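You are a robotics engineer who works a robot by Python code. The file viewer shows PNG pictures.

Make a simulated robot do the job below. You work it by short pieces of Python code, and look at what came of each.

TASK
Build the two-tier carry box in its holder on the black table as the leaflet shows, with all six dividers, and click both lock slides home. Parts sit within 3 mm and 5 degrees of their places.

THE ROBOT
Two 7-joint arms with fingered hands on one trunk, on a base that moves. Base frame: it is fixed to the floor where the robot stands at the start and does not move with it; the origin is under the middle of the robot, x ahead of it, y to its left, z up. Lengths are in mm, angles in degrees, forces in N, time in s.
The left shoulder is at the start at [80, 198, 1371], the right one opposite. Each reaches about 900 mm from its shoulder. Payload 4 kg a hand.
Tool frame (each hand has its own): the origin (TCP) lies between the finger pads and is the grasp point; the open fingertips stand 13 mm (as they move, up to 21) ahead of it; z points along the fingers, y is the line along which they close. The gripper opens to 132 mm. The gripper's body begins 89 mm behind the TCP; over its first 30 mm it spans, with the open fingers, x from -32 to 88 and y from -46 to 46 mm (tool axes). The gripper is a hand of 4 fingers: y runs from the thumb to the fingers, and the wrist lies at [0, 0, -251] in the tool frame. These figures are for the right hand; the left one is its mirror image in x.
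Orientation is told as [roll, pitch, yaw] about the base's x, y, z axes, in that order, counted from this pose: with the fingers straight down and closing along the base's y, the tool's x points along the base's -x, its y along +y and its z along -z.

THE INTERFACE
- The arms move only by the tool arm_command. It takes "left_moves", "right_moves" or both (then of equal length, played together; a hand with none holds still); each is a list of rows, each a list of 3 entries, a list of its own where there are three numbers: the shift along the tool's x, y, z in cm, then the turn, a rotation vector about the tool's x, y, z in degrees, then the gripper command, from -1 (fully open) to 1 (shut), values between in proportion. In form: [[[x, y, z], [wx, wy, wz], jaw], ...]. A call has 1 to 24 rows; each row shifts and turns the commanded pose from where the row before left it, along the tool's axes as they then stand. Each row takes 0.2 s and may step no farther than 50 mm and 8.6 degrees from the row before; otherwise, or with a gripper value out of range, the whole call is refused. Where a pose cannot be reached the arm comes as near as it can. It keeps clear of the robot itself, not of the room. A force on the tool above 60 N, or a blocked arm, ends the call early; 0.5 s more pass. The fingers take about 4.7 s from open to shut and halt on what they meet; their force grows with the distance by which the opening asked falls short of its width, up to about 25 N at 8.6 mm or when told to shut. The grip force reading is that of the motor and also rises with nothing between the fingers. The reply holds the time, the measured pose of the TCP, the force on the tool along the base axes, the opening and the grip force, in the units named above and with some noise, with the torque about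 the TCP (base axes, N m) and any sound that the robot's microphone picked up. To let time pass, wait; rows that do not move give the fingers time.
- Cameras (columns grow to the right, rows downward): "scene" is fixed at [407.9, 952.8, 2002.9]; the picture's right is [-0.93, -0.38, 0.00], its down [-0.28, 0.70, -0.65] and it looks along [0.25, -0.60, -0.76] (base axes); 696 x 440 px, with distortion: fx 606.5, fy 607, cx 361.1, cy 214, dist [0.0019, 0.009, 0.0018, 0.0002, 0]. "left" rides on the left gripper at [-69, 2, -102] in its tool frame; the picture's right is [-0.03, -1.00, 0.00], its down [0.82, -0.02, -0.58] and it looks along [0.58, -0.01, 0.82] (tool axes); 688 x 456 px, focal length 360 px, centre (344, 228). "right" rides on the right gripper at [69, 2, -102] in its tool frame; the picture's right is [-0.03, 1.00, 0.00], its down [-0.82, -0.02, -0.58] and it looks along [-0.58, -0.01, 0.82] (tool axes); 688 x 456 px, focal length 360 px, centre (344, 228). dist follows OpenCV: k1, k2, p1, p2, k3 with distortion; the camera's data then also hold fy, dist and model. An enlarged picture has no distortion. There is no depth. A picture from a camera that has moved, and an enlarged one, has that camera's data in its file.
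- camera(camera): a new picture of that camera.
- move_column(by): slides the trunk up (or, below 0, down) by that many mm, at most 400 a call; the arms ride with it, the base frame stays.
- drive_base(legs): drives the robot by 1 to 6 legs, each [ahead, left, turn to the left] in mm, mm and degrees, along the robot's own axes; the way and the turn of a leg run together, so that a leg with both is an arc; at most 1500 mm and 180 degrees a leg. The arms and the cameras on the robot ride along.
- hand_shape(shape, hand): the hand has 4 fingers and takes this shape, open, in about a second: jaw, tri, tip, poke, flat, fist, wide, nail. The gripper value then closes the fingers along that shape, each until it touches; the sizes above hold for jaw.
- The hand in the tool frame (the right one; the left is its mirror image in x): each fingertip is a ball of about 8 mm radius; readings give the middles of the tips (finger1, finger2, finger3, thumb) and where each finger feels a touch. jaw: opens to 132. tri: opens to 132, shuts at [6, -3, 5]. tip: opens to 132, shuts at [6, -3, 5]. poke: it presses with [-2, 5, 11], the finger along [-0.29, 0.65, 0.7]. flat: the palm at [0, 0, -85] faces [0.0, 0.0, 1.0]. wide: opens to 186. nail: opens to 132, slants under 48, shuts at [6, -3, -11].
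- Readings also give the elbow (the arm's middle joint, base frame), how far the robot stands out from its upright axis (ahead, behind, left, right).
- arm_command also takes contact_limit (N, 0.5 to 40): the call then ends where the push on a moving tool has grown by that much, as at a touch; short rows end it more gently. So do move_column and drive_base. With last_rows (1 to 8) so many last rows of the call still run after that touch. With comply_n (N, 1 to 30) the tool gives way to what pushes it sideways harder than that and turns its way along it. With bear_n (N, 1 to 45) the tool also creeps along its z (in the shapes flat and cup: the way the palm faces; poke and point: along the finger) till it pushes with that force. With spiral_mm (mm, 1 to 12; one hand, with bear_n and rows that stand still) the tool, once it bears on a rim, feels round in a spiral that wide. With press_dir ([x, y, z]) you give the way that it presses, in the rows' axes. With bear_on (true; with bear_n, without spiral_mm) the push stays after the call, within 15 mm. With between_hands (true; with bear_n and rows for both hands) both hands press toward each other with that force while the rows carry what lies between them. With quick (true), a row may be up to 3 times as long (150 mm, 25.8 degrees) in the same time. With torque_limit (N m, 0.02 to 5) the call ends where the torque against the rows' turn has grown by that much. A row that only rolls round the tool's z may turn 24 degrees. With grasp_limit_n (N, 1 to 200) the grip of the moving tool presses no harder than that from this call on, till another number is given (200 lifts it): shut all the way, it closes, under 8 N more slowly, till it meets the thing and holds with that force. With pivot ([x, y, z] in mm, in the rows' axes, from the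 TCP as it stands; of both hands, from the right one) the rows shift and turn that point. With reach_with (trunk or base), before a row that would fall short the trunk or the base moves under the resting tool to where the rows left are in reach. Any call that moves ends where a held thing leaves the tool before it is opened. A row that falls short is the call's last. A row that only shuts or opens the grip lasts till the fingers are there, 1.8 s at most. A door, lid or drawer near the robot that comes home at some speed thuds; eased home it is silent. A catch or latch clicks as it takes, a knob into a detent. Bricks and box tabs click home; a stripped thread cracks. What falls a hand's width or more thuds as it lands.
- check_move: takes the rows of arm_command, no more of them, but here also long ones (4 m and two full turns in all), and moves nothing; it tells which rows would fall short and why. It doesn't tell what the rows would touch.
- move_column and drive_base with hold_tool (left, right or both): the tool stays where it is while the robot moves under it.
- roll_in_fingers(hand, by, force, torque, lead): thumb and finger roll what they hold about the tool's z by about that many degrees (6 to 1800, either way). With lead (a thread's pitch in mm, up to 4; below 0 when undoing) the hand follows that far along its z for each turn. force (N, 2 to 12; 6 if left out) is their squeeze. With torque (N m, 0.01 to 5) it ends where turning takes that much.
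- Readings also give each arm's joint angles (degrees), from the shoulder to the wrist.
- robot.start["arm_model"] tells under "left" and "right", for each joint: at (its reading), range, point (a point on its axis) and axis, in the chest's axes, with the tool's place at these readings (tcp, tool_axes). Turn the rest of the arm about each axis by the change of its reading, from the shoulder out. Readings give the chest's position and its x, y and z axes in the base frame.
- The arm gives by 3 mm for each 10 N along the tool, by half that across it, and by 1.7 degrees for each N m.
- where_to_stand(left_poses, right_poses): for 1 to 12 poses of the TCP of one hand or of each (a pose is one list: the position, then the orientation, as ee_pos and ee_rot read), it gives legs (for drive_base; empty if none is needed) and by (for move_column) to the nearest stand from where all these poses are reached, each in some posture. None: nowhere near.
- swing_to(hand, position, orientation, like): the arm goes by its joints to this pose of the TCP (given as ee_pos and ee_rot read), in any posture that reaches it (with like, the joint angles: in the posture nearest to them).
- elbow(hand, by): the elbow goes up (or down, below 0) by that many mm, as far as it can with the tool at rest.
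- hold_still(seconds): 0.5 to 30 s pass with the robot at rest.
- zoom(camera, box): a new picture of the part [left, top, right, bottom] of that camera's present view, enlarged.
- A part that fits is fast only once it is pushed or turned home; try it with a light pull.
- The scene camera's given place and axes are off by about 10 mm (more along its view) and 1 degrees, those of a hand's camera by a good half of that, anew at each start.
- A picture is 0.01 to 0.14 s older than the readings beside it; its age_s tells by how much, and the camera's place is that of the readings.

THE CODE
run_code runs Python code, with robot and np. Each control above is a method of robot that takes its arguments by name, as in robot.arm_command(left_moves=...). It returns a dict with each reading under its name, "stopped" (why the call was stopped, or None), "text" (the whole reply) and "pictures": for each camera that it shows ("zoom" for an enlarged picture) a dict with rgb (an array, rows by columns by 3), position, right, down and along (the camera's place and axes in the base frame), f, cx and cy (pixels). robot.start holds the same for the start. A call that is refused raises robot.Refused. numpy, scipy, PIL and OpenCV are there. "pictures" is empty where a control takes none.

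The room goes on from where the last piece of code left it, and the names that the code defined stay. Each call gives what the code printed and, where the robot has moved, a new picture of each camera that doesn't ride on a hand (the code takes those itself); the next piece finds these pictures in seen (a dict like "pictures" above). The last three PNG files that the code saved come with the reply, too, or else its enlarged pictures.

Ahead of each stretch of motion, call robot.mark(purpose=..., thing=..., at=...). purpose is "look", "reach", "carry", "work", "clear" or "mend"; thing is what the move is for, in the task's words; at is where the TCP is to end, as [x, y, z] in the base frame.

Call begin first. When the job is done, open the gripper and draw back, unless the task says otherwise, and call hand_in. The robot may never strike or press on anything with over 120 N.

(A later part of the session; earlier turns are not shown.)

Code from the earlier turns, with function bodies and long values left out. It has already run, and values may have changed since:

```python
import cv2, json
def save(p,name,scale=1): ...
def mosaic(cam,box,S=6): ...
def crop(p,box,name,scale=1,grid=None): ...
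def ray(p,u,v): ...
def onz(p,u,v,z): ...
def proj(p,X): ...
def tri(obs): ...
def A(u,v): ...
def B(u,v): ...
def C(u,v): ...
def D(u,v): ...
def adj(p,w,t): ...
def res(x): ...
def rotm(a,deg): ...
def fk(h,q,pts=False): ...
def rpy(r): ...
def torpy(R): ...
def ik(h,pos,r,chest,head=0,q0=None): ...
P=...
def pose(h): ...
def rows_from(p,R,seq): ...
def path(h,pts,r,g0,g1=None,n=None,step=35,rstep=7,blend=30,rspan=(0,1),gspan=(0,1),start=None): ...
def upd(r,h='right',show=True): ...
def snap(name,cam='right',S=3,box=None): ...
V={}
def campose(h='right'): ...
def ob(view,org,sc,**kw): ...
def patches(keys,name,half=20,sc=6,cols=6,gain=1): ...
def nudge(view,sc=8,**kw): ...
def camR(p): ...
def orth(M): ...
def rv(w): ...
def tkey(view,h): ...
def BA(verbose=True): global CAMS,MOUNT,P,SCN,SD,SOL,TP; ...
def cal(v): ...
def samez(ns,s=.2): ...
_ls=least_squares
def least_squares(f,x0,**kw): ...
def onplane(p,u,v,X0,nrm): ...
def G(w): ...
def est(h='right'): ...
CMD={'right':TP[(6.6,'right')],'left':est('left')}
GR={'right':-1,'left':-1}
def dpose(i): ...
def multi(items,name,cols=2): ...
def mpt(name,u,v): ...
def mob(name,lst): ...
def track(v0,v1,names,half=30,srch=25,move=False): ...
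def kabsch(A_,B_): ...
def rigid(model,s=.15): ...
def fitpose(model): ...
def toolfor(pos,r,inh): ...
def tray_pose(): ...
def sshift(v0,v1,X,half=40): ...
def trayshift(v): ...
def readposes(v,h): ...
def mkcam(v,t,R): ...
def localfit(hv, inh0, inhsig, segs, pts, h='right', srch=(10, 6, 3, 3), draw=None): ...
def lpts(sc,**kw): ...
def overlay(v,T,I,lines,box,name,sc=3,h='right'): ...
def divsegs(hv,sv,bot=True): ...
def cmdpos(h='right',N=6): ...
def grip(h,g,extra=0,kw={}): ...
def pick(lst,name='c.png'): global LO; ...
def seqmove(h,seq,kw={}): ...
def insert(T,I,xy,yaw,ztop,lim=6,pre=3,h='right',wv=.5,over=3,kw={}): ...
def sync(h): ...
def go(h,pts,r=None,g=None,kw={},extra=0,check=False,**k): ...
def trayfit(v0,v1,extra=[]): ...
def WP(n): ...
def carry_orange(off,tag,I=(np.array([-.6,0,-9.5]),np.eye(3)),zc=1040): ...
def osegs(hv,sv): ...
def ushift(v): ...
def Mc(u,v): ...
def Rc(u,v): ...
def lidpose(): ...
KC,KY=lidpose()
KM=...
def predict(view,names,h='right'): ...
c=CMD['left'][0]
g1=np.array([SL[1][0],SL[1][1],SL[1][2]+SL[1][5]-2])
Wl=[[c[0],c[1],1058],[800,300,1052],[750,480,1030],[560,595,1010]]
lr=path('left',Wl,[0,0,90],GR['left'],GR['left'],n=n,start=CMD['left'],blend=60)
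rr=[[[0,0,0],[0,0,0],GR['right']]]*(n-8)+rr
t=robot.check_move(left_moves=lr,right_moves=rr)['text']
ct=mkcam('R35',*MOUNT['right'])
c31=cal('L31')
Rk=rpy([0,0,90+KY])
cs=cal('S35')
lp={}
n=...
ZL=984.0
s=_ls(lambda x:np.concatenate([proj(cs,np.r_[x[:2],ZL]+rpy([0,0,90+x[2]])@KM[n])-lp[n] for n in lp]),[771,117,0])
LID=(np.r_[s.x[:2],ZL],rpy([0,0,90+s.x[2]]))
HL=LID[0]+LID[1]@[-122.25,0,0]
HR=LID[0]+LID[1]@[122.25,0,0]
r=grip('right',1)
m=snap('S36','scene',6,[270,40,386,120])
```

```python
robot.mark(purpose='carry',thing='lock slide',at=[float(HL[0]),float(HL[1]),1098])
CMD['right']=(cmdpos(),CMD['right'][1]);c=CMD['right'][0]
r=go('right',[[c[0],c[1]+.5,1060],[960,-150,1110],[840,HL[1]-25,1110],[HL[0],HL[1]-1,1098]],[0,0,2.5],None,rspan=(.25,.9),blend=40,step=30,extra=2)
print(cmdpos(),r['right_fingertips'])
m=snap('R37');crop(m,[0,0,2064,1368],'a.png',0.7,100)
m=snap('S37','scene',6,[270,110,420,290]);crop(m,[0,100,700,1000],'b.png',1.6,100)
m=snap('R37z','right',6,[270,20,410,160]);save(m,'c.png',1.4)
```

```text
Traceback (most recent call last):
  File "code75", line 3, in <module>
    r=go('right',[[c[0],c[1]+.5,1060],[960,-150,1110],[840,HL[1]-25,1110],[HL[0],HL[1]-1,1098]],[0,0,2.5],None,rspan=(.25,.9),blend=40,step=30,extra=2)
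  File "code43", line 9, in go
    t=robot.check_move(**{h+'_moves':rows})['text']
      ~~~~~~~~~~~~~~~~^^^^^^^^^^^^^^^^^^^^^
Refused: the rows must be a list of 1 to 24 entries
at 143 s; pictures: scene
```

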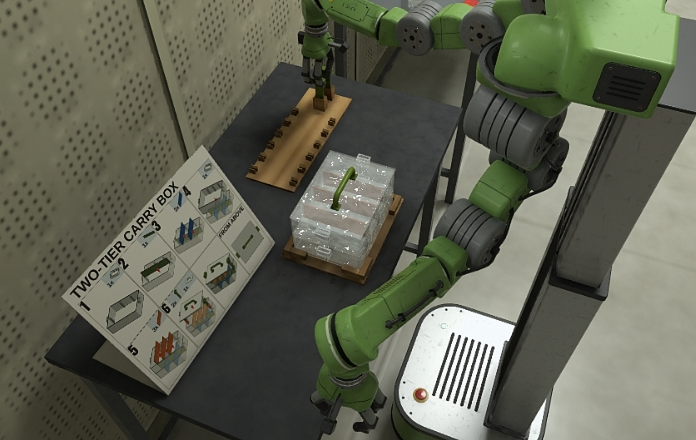

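```python
import inspect
c=CMD['right'][0].copy()
robot.mark(purpose='carry',thing='lock slide',at=[float(HL[0]),float(HL[1]-1),999.])
r=go('right',[[c[0],c[1]+.5,1060],[960,-150,1110],[840,HL[1]-25,1110],[HL[0],HL[1]-1,1098]],[0,0,2.5],None,rspan=(.25,.9),blend=40,n=22,extra=2)
print(r['text'])
snap('R37');snap('S37','scene',6,[270,110,420,290])
save(cv2.resize(V['R37']['rgb'],None,fx=.6,fy=.6,interpolation=cv2.INTER_AREA),'a.png');save(V['S37']['rgb'],'b.png')
```

```text
t 149.0 stopped: None | right [768.6, 238.9, 1097.3] [-0.1, 0.0, 2.3] F [0.3, 0.3, 0.0] T [0.0, -0.02, -0.01] open 13.9 grip 24.9
    {'left_mean force': [0.23, 0.12, 0.04], 'right_mean force': [-0.19, 0.25, 0.04], 'right_touch': [[17.9, 10.3, 4.2], [-17.8, 7.9, 4.8], [-17.5, -10.4, 4.3], [18.5, -7.1, 3.3]], "right joints allow a turn about the tool's z of": [110.0, -260.0]}
   rows 24 est [ 768.63  238.78 1096.95] [-0.13 -0.04  2.32] err [-1.61  0.95 -1.05] chest z 1433.4 J [-48.1, 11.2, 64.4, 37.9, 118.3, 149.7, 74.5]
time: 149.0
left_ee_pos: [562.5, 597.1, 1007.3]
left_ee_rot: [0.0, 0.2, 89.5]
left_force: [0.1, 0.8, -0.5]
left_mean force: [0.23, 0.12, 0.04]
left_wrist_torque: [0.02, -0.02, 0.03]
left_opening: 33.3
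left_finger_force: 0.1
left_shape: jaw
left_fingertips: [[-19.1, 24.4, 4.6], [18.0, 23.9, 4.8], [18.1, -24.7, 5.0], [-18.3, -23.3, 5.4]]
left_joint angles: [68.8, -33.9, 83.3, 56.5, 130.1, 134.4, -119.7]
left_elbow: [453.4, 309.6, 1210.5]
right_ee_pos: [768.6, 238.9, 1097.3]
right_ee_rot: [-0.1, 0.0, 2.3]
right_force: [0.3, 0.3, 0.0]
right_mean force: [-0.19, 0.25, 0.04]
right_wrist_torque: [0.0, -0.02, -0.01]
right_opening: 13.9
right_finger_force: 24.9
right_shape: jaw
right_fingertips: [[18.4, 15.6, 3.9], [-17.9, 12.6, 5.3], [-17.7, -14.5, 3.2], [18.4, -12.2, 4.2]]
right_touch: [[17.9, 10.3, 4.2], [-17.8, 7.9, 4.8], [-17.5, -10.4, 4.3], [18.5, -7.1, 3.3]]
right_joint angles: [-48.1, 11.2, 64.4, 37.9, 118.3, 149.7, 74.5]
right_elbow: [572.4, 16.6, 1261.3]
right joints allow a turn about the tool's z of: [110.0, -260.0]
trunk travel left (down, up): [-839.0, 1.0]
robot x, y, heading: [355.4, 64.6, 0.4]
stands out: [465.0, 275.0, 630.0, 291.0]
chest position: [357.3, 63.8, 1433.4]
chest axes: [[1.0, 0.0081, -0.0015], [-0.0081, 1.0, -0.0017], [0.0015, 0.0017, 1.0]]
at 149 s; pictures: scene, a.png, b.png
```

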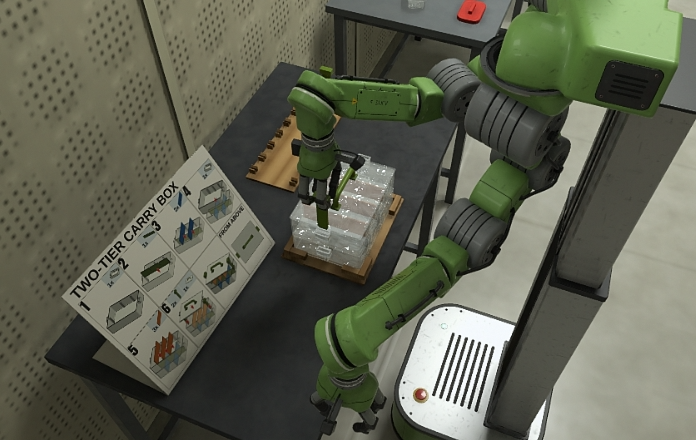

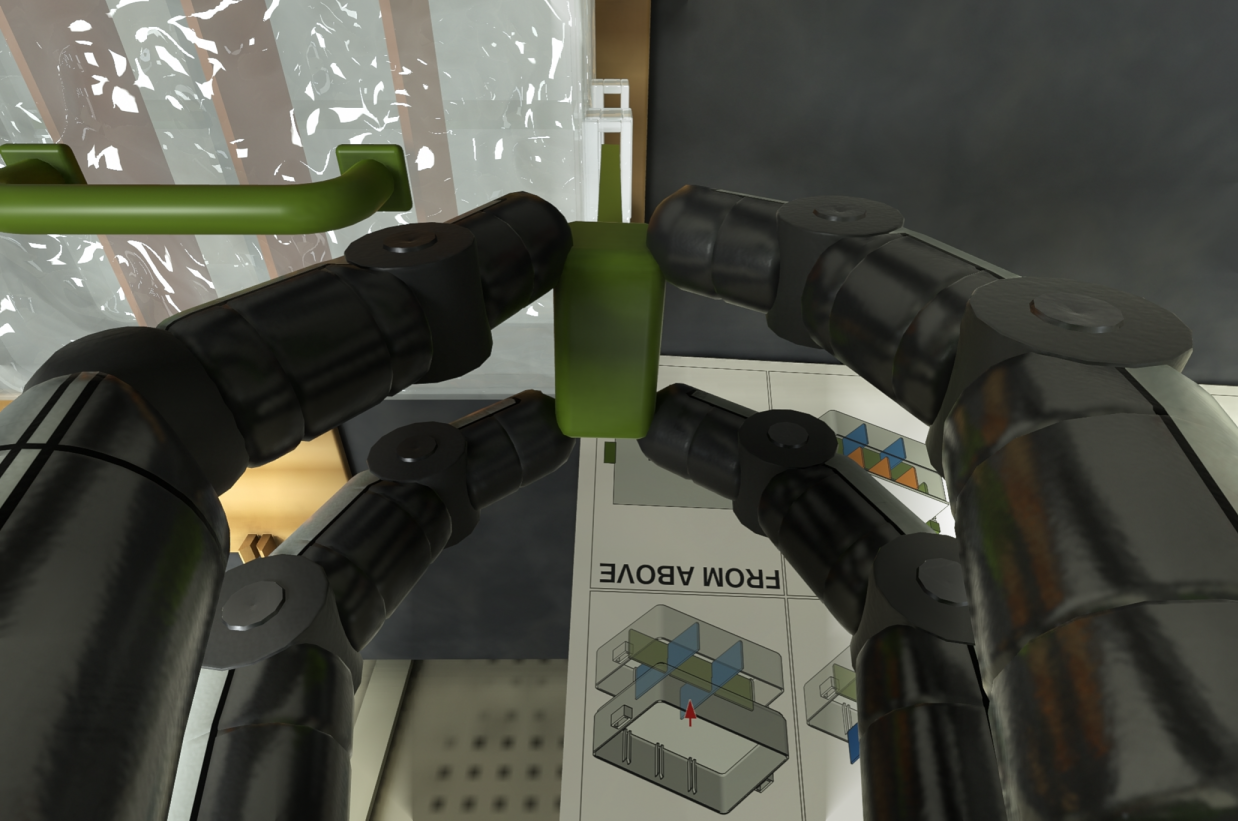

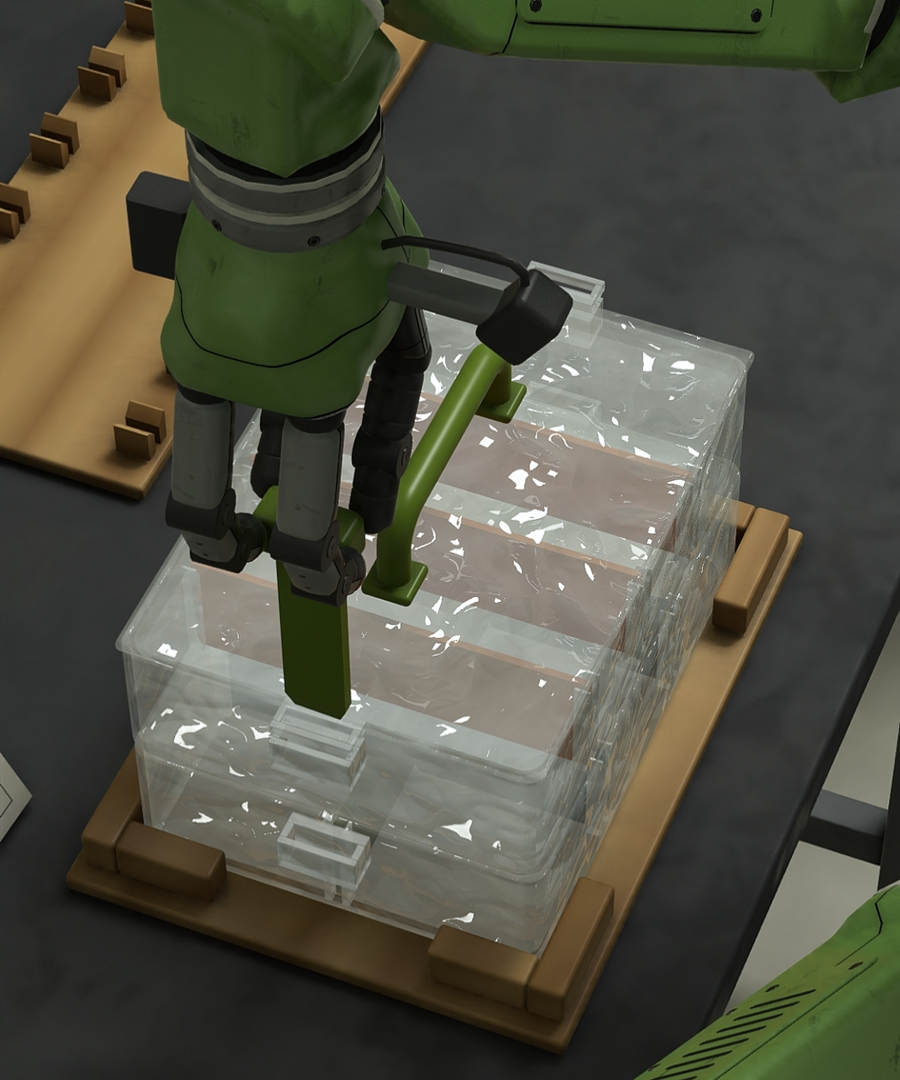

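```python
snap('R37z','right',6,[285,20,395,150])
print(V['R37z']['rgb'].shape)
crop(V['R37z'],[180,100,480,700],'a.png',2,50)
crop(V['S37'],[230,540,420,920],'b.png',3,20)
print(KM, LID, MOUNT['right'])
```

```text
(780, 660, 3)
{'ka': [128.6, -16.1, 0], 'kb': [128.6, 16.1, 0], 'kc': [114.1, -16.1, 0], 'kd': [114.1, 16.1, 0], 'ke': [-114.1, -16.1, 0], 'kf': [-114.1, 16.1, 0], 'kg': [-128.6, -16.1, 0], 'kh': [-128.6, 16.1, 0]} (array([770.77, 116.58, 984.  ]), array([[ 0., -1.,  0.],
       [-1., -0.,  0.],
       [ 0.,  0., -1.]])) (array([ 55.17,   3.05, -96.03]), array([[-0.03, -0.82, -0.57],
       [ 1.  , -0.03, -0.01],
       [-0.01, -0.57,  0.82]]))
at 149 s; pictures: a.png, b.png
```

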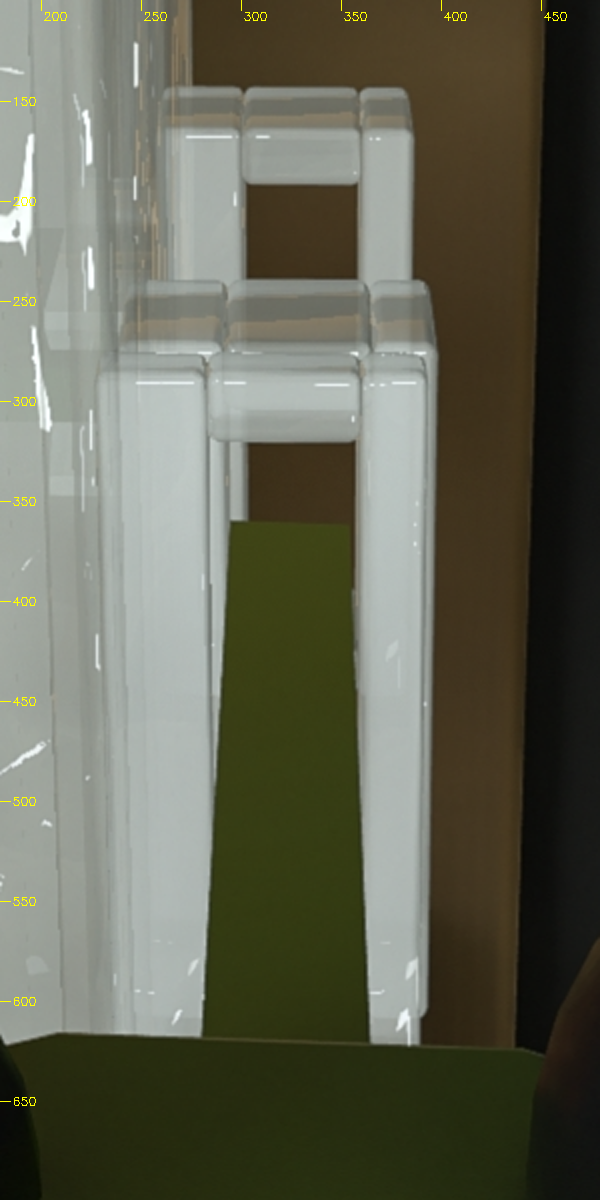

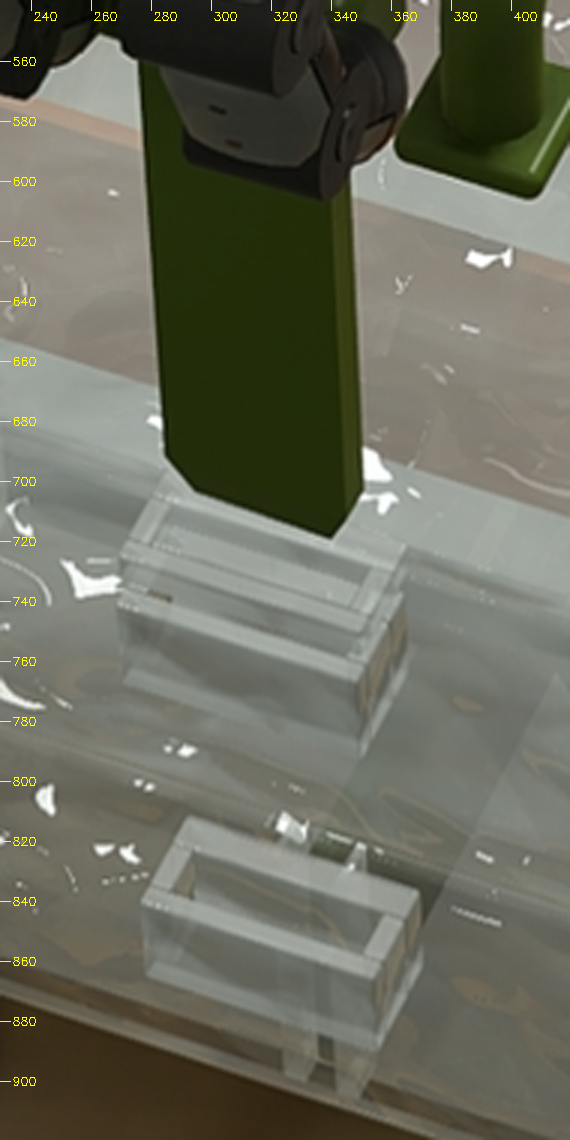

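```python
I0=(np.array([0,1,100.]),rv([0,0,2.5]));ISG=np.array([2,2,1.5,3,3,3.])
def slidesegs(S,Rz,zs=(-3,-55),zr=(-3,-45)):
    sg=[(Rz,'o',[12,-2.5,zr[0]],[12,-2.5,zr[1]],14),(Rz,'o',[12,2.5,zr[0]-12],[12,2.5,zr[1]],14)]
    if S: sg+=[(S,'o',[-12,2.5,zs[0]],[-12,2.5,zs[1]],14),(S,'o',[12,-2.5,zs[0]],[12,-2.5,zs[1]],14)]
    return sg
pts=[('S37','o',[-12,2.5,0],[284.5,691]),('S37','o',[12,-2.5,0],[350.5,703]),('R37z','o',[12,-2.5,0],[294.7,359.7]),('R37z','o',[12,2.5,0],[354,361.5]),
 ('R37z','w',HL+[-13,-3.5,0],[282,319.5]),('R37z','w',HL+[-13,3.5,0],[358.5,320])]
T,I=localfit('R37z',I0,ISG,[],pts,srch=(3,))
T,I=localfit('R37z',I,ISG,slidesegs('S37','R37z'),pts,srch=(8,4,3))
cs=cal('S37')
for nm,uv,z in [('lid outer L',[270,722],984),('lid outer R',[351,746],984),('up L',[269,738.5],976),('up R',[348.5,763],976),('low L',[277,839.5],916),('low R',[355,864],916),('low bL',[292,811.5],916),('low bR',[369.5,836],916)]:
    print(nm,onz(cs,uv,z))
ch=mkcam('R37z',T[0]+T[1]@MOUNT['right'][0],T[1]@MOUNT['right'][1])
for nm,uv,z in [('lid hole l',[282,319.5],984),('lid hole r',[358.5,320],984),('up l',[292,275],976),('up r',[365,275],976),('low l',[302,191],916),('low r',[359,191],916),('low o',[385,163],916),('up o',[398,275],976),('lid o',[392,286],984)]:
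    print(nm,onz(ch,uv,z))
O=(T[0]+T[1]@I[0],T[1]@I[1])
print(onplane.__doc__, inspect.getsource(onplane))
```

```text
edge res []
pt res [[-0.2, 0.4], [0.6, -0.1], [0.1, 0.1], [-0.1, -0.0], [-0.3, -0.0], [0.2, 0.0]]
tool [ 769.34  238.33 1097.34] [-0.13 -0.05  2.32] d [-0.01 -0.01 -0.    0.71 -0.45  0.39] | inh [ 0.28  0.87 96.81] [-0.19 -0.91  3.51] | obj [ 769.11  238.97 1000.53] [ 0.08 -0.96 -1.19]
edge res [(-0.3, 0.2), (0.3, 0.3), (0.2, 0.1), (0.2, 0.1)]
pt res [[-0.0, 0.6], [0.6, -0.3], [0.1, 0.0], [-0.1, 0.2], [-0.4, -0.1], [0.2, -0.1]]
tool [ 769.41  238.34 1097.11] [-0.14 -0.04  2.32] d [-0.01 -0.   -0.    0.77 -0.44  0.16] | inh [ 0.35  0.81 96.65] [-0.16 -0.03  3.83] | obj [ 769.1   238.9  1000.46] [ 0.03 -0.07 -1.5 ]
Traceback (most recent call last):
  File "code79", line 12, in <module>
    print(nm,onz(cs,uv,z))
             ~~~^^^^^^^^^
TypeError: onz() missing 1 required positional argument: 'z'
at 149 s; pictures: none, as the robot has not moved
```

```python
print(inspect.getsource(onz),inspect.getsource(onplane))
for nm,uv,z in [('lid outer L',[270,722],984),('lid outer R',[351,746],984),('up L',[269,738.5],976),('up R',[348.5,763],976),('low L',[277,839.5],916),('low R',[355,864],916),('low bL',[292,811.5],916),('low bR',[369.5,836],916)]:
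    print(nm,onz(cs,*uv,z))
ch=mkcam('R37z',T[0]+T[1]@MOUNT['right'][0],T[1]@MOUNT['right'][1])
for nm,uv,z in [('lid hole l',[282,319.5],984),('lid hole r',[358.5,320],984),('up l',[292,275],976),('up r',[365,275],976),('low l',[302,191],916),('low r',[359,191],916),('low o',[385,163],916),('up o',[398,275],976),('lid o',[392,286],984),('lid o far',[389.5,620],984),('up o far',[393.5,600],976)]:
    print(nm,onz(ch,*uv,z))
crop(V['R37'],[860,330,1180,780],'a.png',2,50)
```

```text
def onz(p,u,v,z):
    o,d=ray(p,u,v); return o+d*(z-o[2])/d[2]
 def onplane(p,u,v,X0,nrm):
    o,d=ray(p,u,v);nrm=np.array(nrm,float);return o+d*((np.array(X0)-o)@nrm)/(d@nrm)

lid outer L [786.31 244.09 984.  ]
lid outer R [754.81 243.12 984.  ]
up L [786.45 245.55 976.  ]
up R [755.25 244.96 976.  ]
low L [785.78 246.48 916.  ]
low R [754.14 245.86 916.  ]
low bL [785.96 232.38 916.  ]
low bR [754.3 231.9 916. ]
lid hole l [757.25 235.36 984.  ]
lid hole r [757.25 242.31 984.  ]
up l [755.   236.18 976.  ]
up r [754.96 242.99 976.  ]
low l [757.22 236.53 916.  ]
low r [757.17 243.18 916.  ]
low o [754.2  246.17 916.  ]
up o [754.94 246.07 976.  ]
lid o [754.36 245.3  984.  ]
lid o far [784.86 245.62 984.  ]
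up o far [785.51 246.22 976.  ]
at 149 s; pictures: a.png
```

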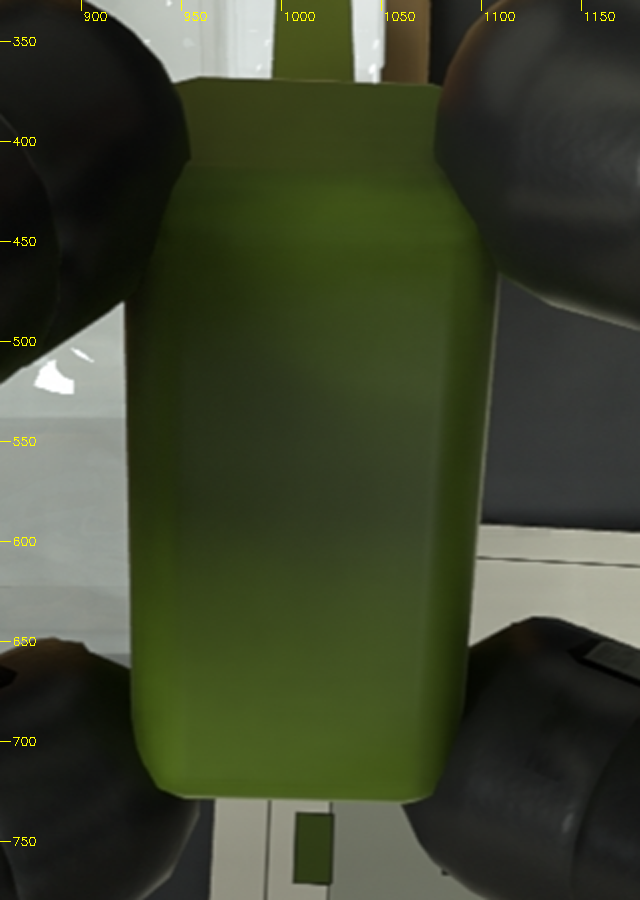

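```python
ct=mkcam('R37',*MOUNT['right'])
A=[onz(ct,*uv,0.5) for uv in [(918,490),(921,690),(1108,470),(1093,690)]]
print(A,[np.degrees(np.arctan2(*(A[i]-A[i+1])[[1,0]])) for i in (0,2)])
B=[onz(ct,*uv,14.5) for uv in [(955,367),(1075,371)]];print(B,np.degrees(np.arctan2(-(B[1]-B[0])[0],(B[1]-B[0])[1])))
hs=[('R37','o',[10,-8.1,-96],[-12,-8.1,-96],12),('R37','o',[10,8.1,-96],[-12,8.1,-96],12)]
T,I=localfit('R37z',I,ISG,slidesegs('S37','R37z')+hs,pts,srch=(8,4,3))
O=(T[0]+T[1]@I[0],T[1]@I[1])
for uv in [(294.5,703.5),(340,719)]:
    for y in (2.5,1,0): print(uv,y,O[1].T@(onplane(cs,*uv,O[0]+O[1]@[0,y,0],O[1][:,1])-O[0]))
print(cmdpos('right'))
snap('S37z','scene',6,[310,215,340,245]);im=V['S37z']['rgb'].astype(float);save(cv2.resize(np.clip((im/255)**.6*300,0,255).astype(np.uint8),None,fx=5,fy=5,interpolation=cv2.INTER_CUBIC),'a.png')
```

```text
[array([11.16, -8.15,  0.5 ]), array([-12.46, -10.  ,   0.5 ]), array([12.54, 10.22,  0.5 ]), array([-13.23,   8.79,   0.5 ])] [np.float64(4.490995270367984), np.float64(3.174926069797992)]
[array([18.38, -4.68, 14.5 ]), array([17.51,  7.74, 14.5 ])] 4.022929898838235
edge res [(-0.3, 0.2), (-0.1, 0.3), (0.2, 0.1), (0.2, 0.1), (-1.0, 1.6), (3.1, 1.3)]
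pt res [[-0.0, 0.6], [0.8, -0.7], [-0.2, 0.2], [-0.1, -0.0], [-0.5, -0.1], [0.3, -0.1]]
tool [ 769.48  238.34 1096.71] [-0.14 -0.04  2.32] d [-0.01 -0.01 -0.    0.85 -0.43 -0.24] | inh [ 0.5   0.89 95.98] [-0.12  0.02  3.39] | obj [ 769.03  238.99 1000.73] [-0.02 -0.03 -1.07]
(294.5, 703.5) 2.5 [-8.25  2.5   4.98]
(294.5, 703.5) 1 [-9.05  1.    7.1 ]
(294.5, 703.5) 0 [-9.59  0.    8.52]
(340, 719) 2.5 [9.71 2.5  4.97]
(340, 719) 1 [8.95 1.   7.09]
(340, 719) 0 [ 8.44 -0.    8.51]
[ 770.15  238.18 1097.07]
at 149 s; pictures: scene, a.png
```

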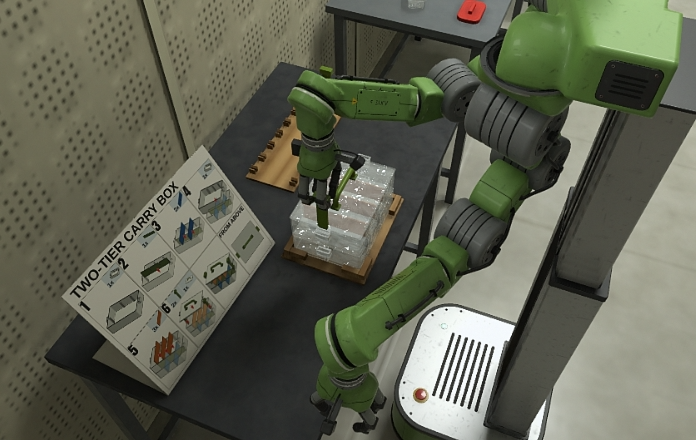

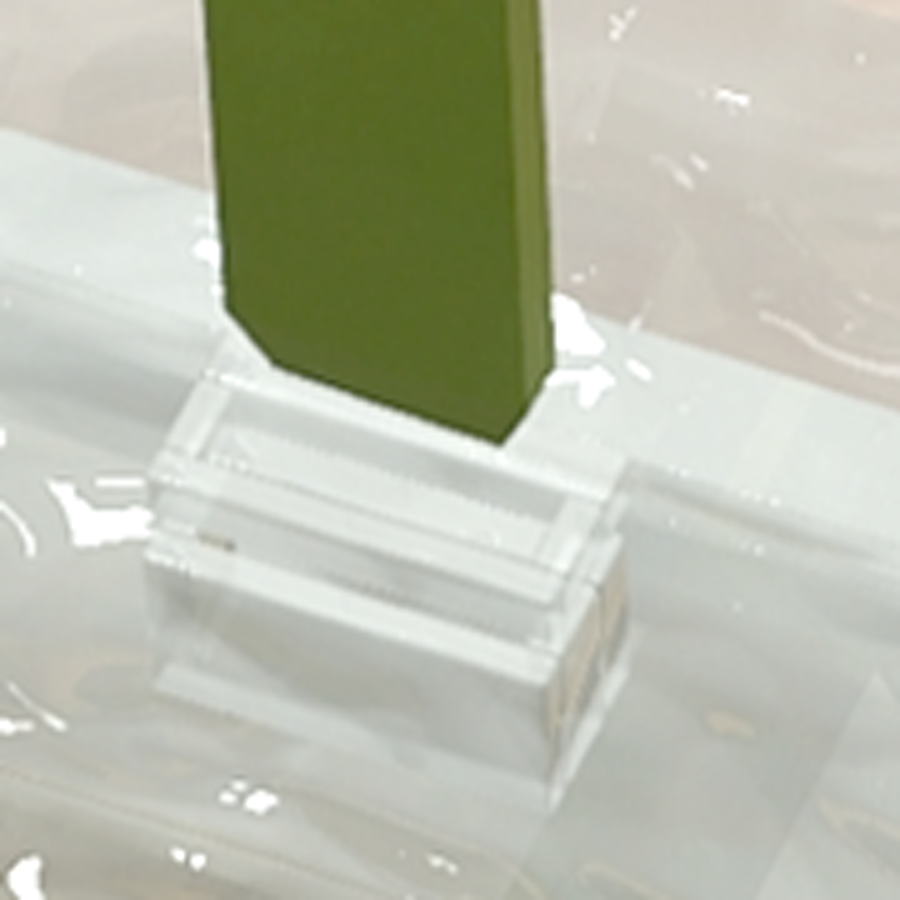

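```python
I=(np.array([.35,.83,96.6]),rv([-.15,0,3.8]));T=(np.array([769.41,238.34,1097.1]),T[1]);I1=I
robot.mark(purpose='work',thing='lock slide',at=[770.5,238.7,998.6])
r=insert(T,I,[770.15,239.35],.4,902,lim=6,wv=.3,over=0)
print(r['text'])
snap('R38z','right',4,[250,40,430,260]);snap('S38','scene',6,[270,150,420,290])
save(V['R38z']['rgb'],'a.png');save(V['S38']['rgb'],'b.png')
```

```text
t 154.3 stopped: stopped in row 22 (right hand): the force on the tool changed by as much as was asked; the commanded pose now lies on the row's line, as far along as the tool got | right [770.6, 239.4, 1001.3] [-0.3, 0.1, 4.1] F [-0.5, 0.9, -2.9] T [0.01, 0.0, -0.01] open 13.8 grip 24.3
    {'right_touch': [[18.4, 10.5, 4.0], [-18.1, 6.9, 4.8], [-16.9, -10.5, 4.4], [18.1, -7.3, 4.3]], "right joints allow a turn about the tool's z of": [90.0, -270.0], 'heard': 'snap', 'stopped in row 22 (right hand)': "the force on the tool changed by as much as was asked; the commanded pose now lies on the row's line, as far along as the tool got"}
   est [ 770.9   239.27 1001.26] [-0.35  0.09  4.07] cmd [ 770.68  238.46 1000.39] [-0.15  0.    4.2 ]
part [770.38 239.47 904.66] wanted [770.15, 239.35] 902
time: 154.3
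left_ee_pos: [562.6, 597.3, 1007.1]
left_ee_rot: [0.0, 0.3, 89.5]
left_force: [-0.1, 0.1, 0.0]
left_wrist_torque: [-0.01, 0.01, -0.03]
left_opening: 33.3
left_finger_force: 0.0
left_shape: jaw
left_fingertips: [[-19.1, 24.4, 4.6], [18.0, 23.9, 4.8], [18.1, -24.7, 5.0], [-18.3, -23.3, 5.4]]
left_joint angles: [68.8, -33.9, 83.3, 56.5, 130.1, 134.4, -119.7]
left_elbow: [453.4, 309.6, 1210.5]
right_ee_pos: [770.6, 239.4, 1001.3]
right_ee_rot: [-0.3, 0.1, 4.1]
right_force: [-0.5, 0.9, -2.9]
right_wrist_torque: [0.01, 0.0, -0.01]
right_opening: 13.8
right_finger_force: 24.3
right_shape: jaw
right_fingertips: [[18.4, 15.6, 3.9], [-17.9, 12.6, 5.3], [-17.7, -14.5, 3.2], [18.9, -11.2, 3.5]]
right_touch: [[18.4, 10.5, 4.0], [-18.1, 6.9, 4.8], [-16.9, -10.5, 4.4], [18.1, -7.3, 4.3]]
right_joint angles: [-47.9, 12.1, 45.8, 47.0, 131.0, 132.8, 85.3]
right_elbow: [566.8, 10.5, 1207.9]
right joints allow a turn about the tool's z of: [90.0, -270.0]
trunk travel left (down, up): [-843.0, -3.0]
robot x, y, heading: [355.4, 64.6, 0.4]
stands out: [471.0, 275.0, 630.0, 291.0]
chest position: [357.4, 64.1, 1433.3]
chest axes: [[1.0, 0.0081, -0.0015], [-0.0081, 1.0, -0.002], [0.0015, 0.002, 1.0]]
heard: snap
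stopped in row 22 (right hand): the force on the tool changed by as much as was asked; the commanded pose now lies on the row's line, as far along as the tool got
at 154 s; pictures: scene, a.png, b.png
```

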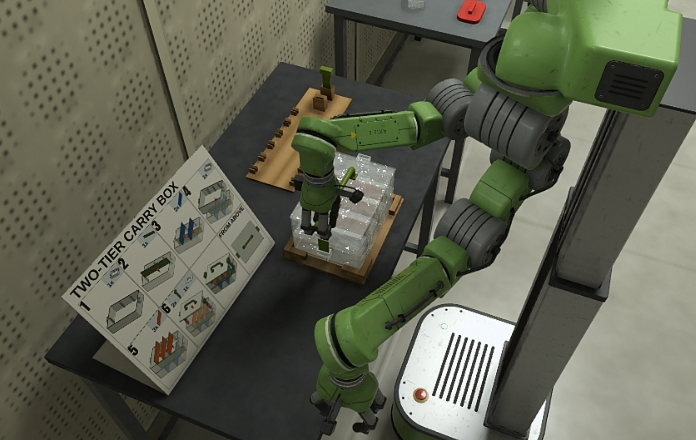

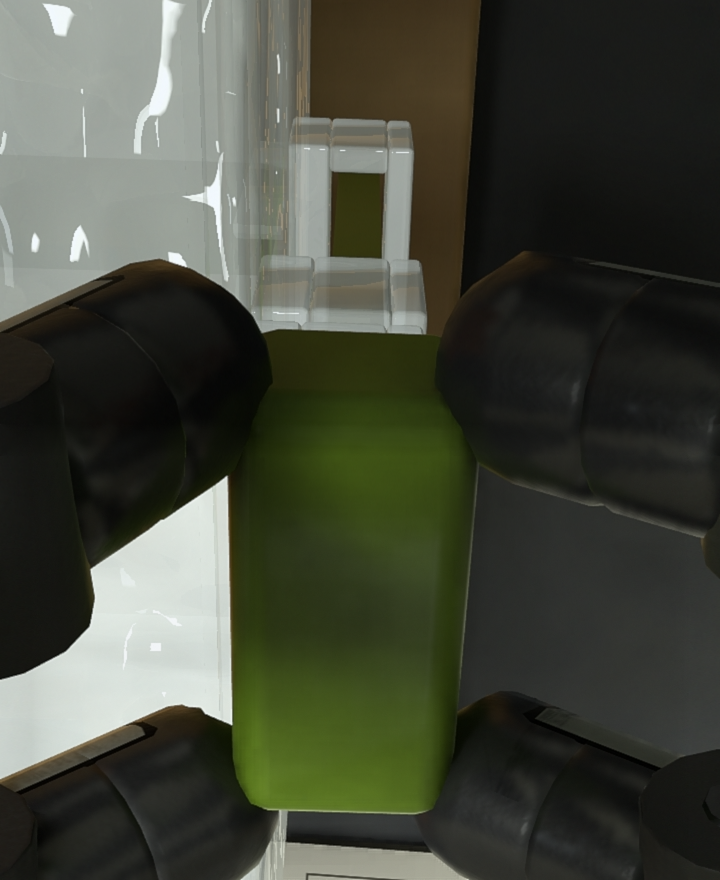

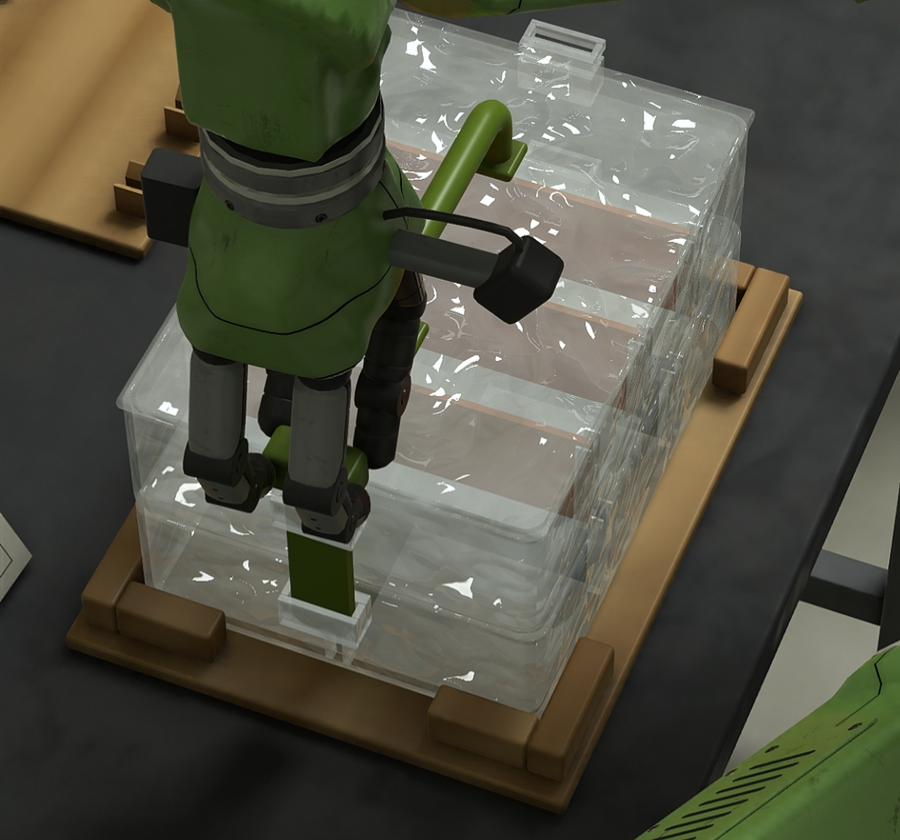

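```python
p,R=CMD['right']
r=seqmove('right',[(p-[0,0,k*1.0],R,1) for k in range(1,7)],dict(contact_limit=9))
print([l for l in r['text'].split('\n') if l.startswith(('heard','stopp','right_f'))])
snap('R39z','right',4,[250,40,430,260]);snap('S39','scene',6,[270,150,420,290])
save(np.hstack([V['R38z']['rgb'],V['R39z']['rgb']]),'a.png');crop(V['S39'],[200,400,440,700],'b.png',3,20)
```

```text
t 155.7 stopped: None | right [770.3, 239.0, 1000.9] [-0.2, 0.0, 4.1] F [-1.8, -2.3, 4.5] T [-0.04, 0.05, 0.03] open 13.8 grip 25.2
    {'right_touch': [[18.5, 11.0, 4.1], [-18.7, 7.4, 5.3], [-17.2, -10.3, 3.2], [18.0, -7.3, 4.1]], "right joints allow a turn about the tool's z of": [90.0, -270.0]}
   est [ 770.04  238.98 1000.52] [-0.21  0.03  4.1 ] cmd [770.68 238.46 994.39] [-0.15  0.    4.2 ]
['right_force: [-1.8, -2.3, 4.5]', 'right_finger_force: 25.2', 'right_fingertips: [[18.4, 15.6, 3.9], [-17.9, 12.6, 5.3], [-17.7, -14.5, 3.2], [18.9, -11.2, 3.5]]']
at 156 s; pictures: scene, a.png, b.png
```

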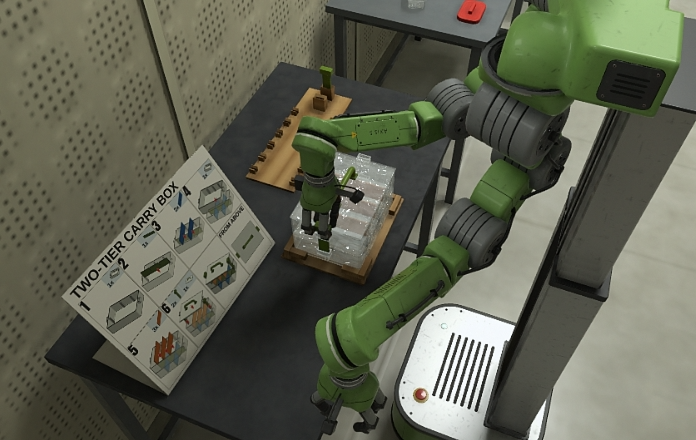

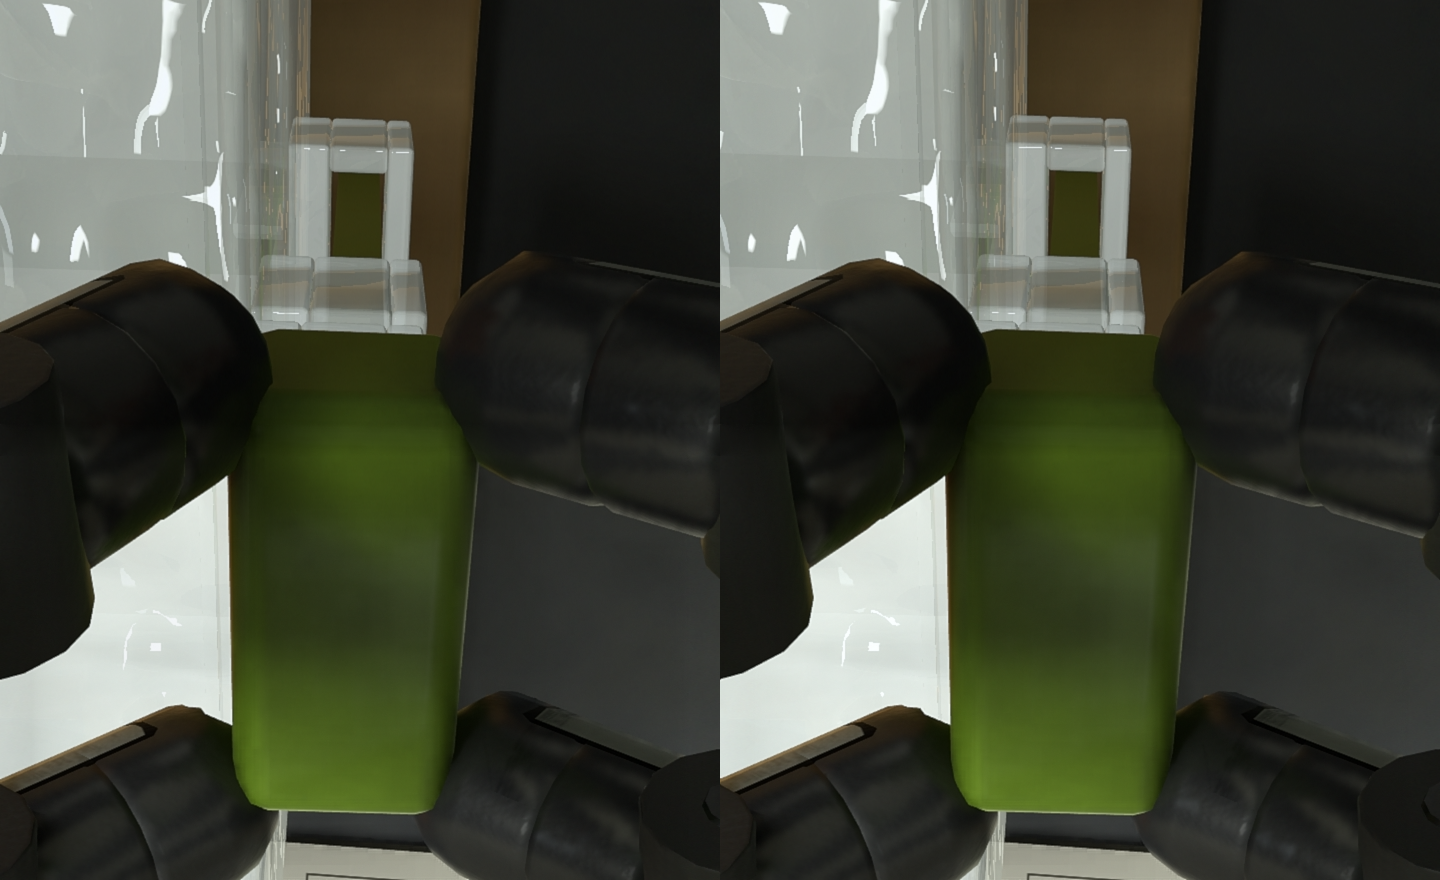

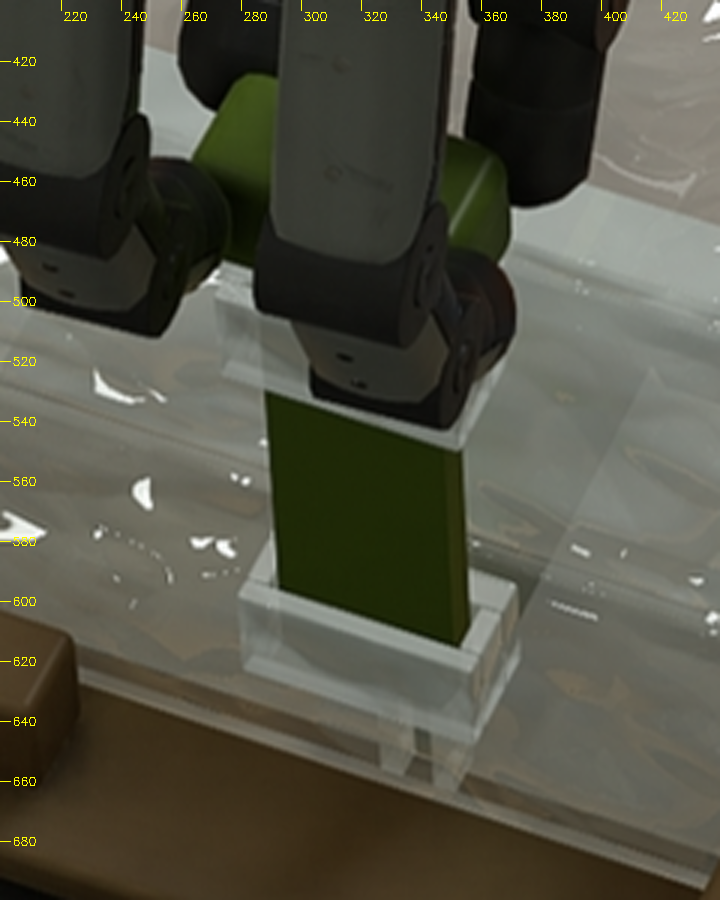

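```python
cs=cal('S39');print([onplane(cs,*uv,[0,247.5,0],[0,1,0]) for uv in [(273.5,486),(285,489.7)]])
p,R=CMD['right']
r=seqmove('right',[(np.array([p[0],p[1],z]),R,1) for z in (997.5,1000,1001.5,1002.5,1002.5,1002.5)],dict(contact_limit=8))
print([l for l in r['text'].split('\n') if l.startswith(('heard','stopp','right_f','right_m'))])
snap('R40z','right',4,[250,40,430,260]);snap('S40','scene',6,[270,150,420,290])
save(np.hstack([V['R39z']['rgb'],V['R40z']['rgb']]),'a.png');crop(V['S40'],[200,400,440,700],'b.png',3,20)
```

```text
[array([783.22, 247.5 , 987.15]), array([778.68, 247.5 , 987.17])]
t 157.1 stopped: None | right [770.3, 238.2, 1004.5] [-0.3, 0.1, 4.1] F [-0.7, -0.8, -3.8] T [0.01, -0.02, -0.02] open 13.6 grip 25.2
    {'left_mean force': [0.04, -0.27, 0.32], 'right_mean force': [-0.17, -1.34, -3.34], 'right_touch': [[17.9, 9.6, 3.6], [-18.5, 8.0, 5.7], [-16.7, -9.7, 4.0], [18.0, -7.7, 4.6]], "right joints allow a turn about the tool's z of": [90.0, -270.0]}
   est [ 769.49  238.42 1004.26] [-0.28  0.08  4.09] cmd [ 770.7   238.82 1002.54] [-0.15  0.    4.2 ]
['right_force: [-0.7, -0.8, -3.8]', 'right_mean force: [-0.17, -1.34, -3.34]', 'right_finger_force: 25.2', 'right_fingertips: [[18.4, 15.6, 3.9], [-17.9, 12.6, 5.3], [-17.7, -14.5, 3.2], [18.1, -12.7, 4.1]]']
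at 157 s; pictures: scene, a.png, b.png
```

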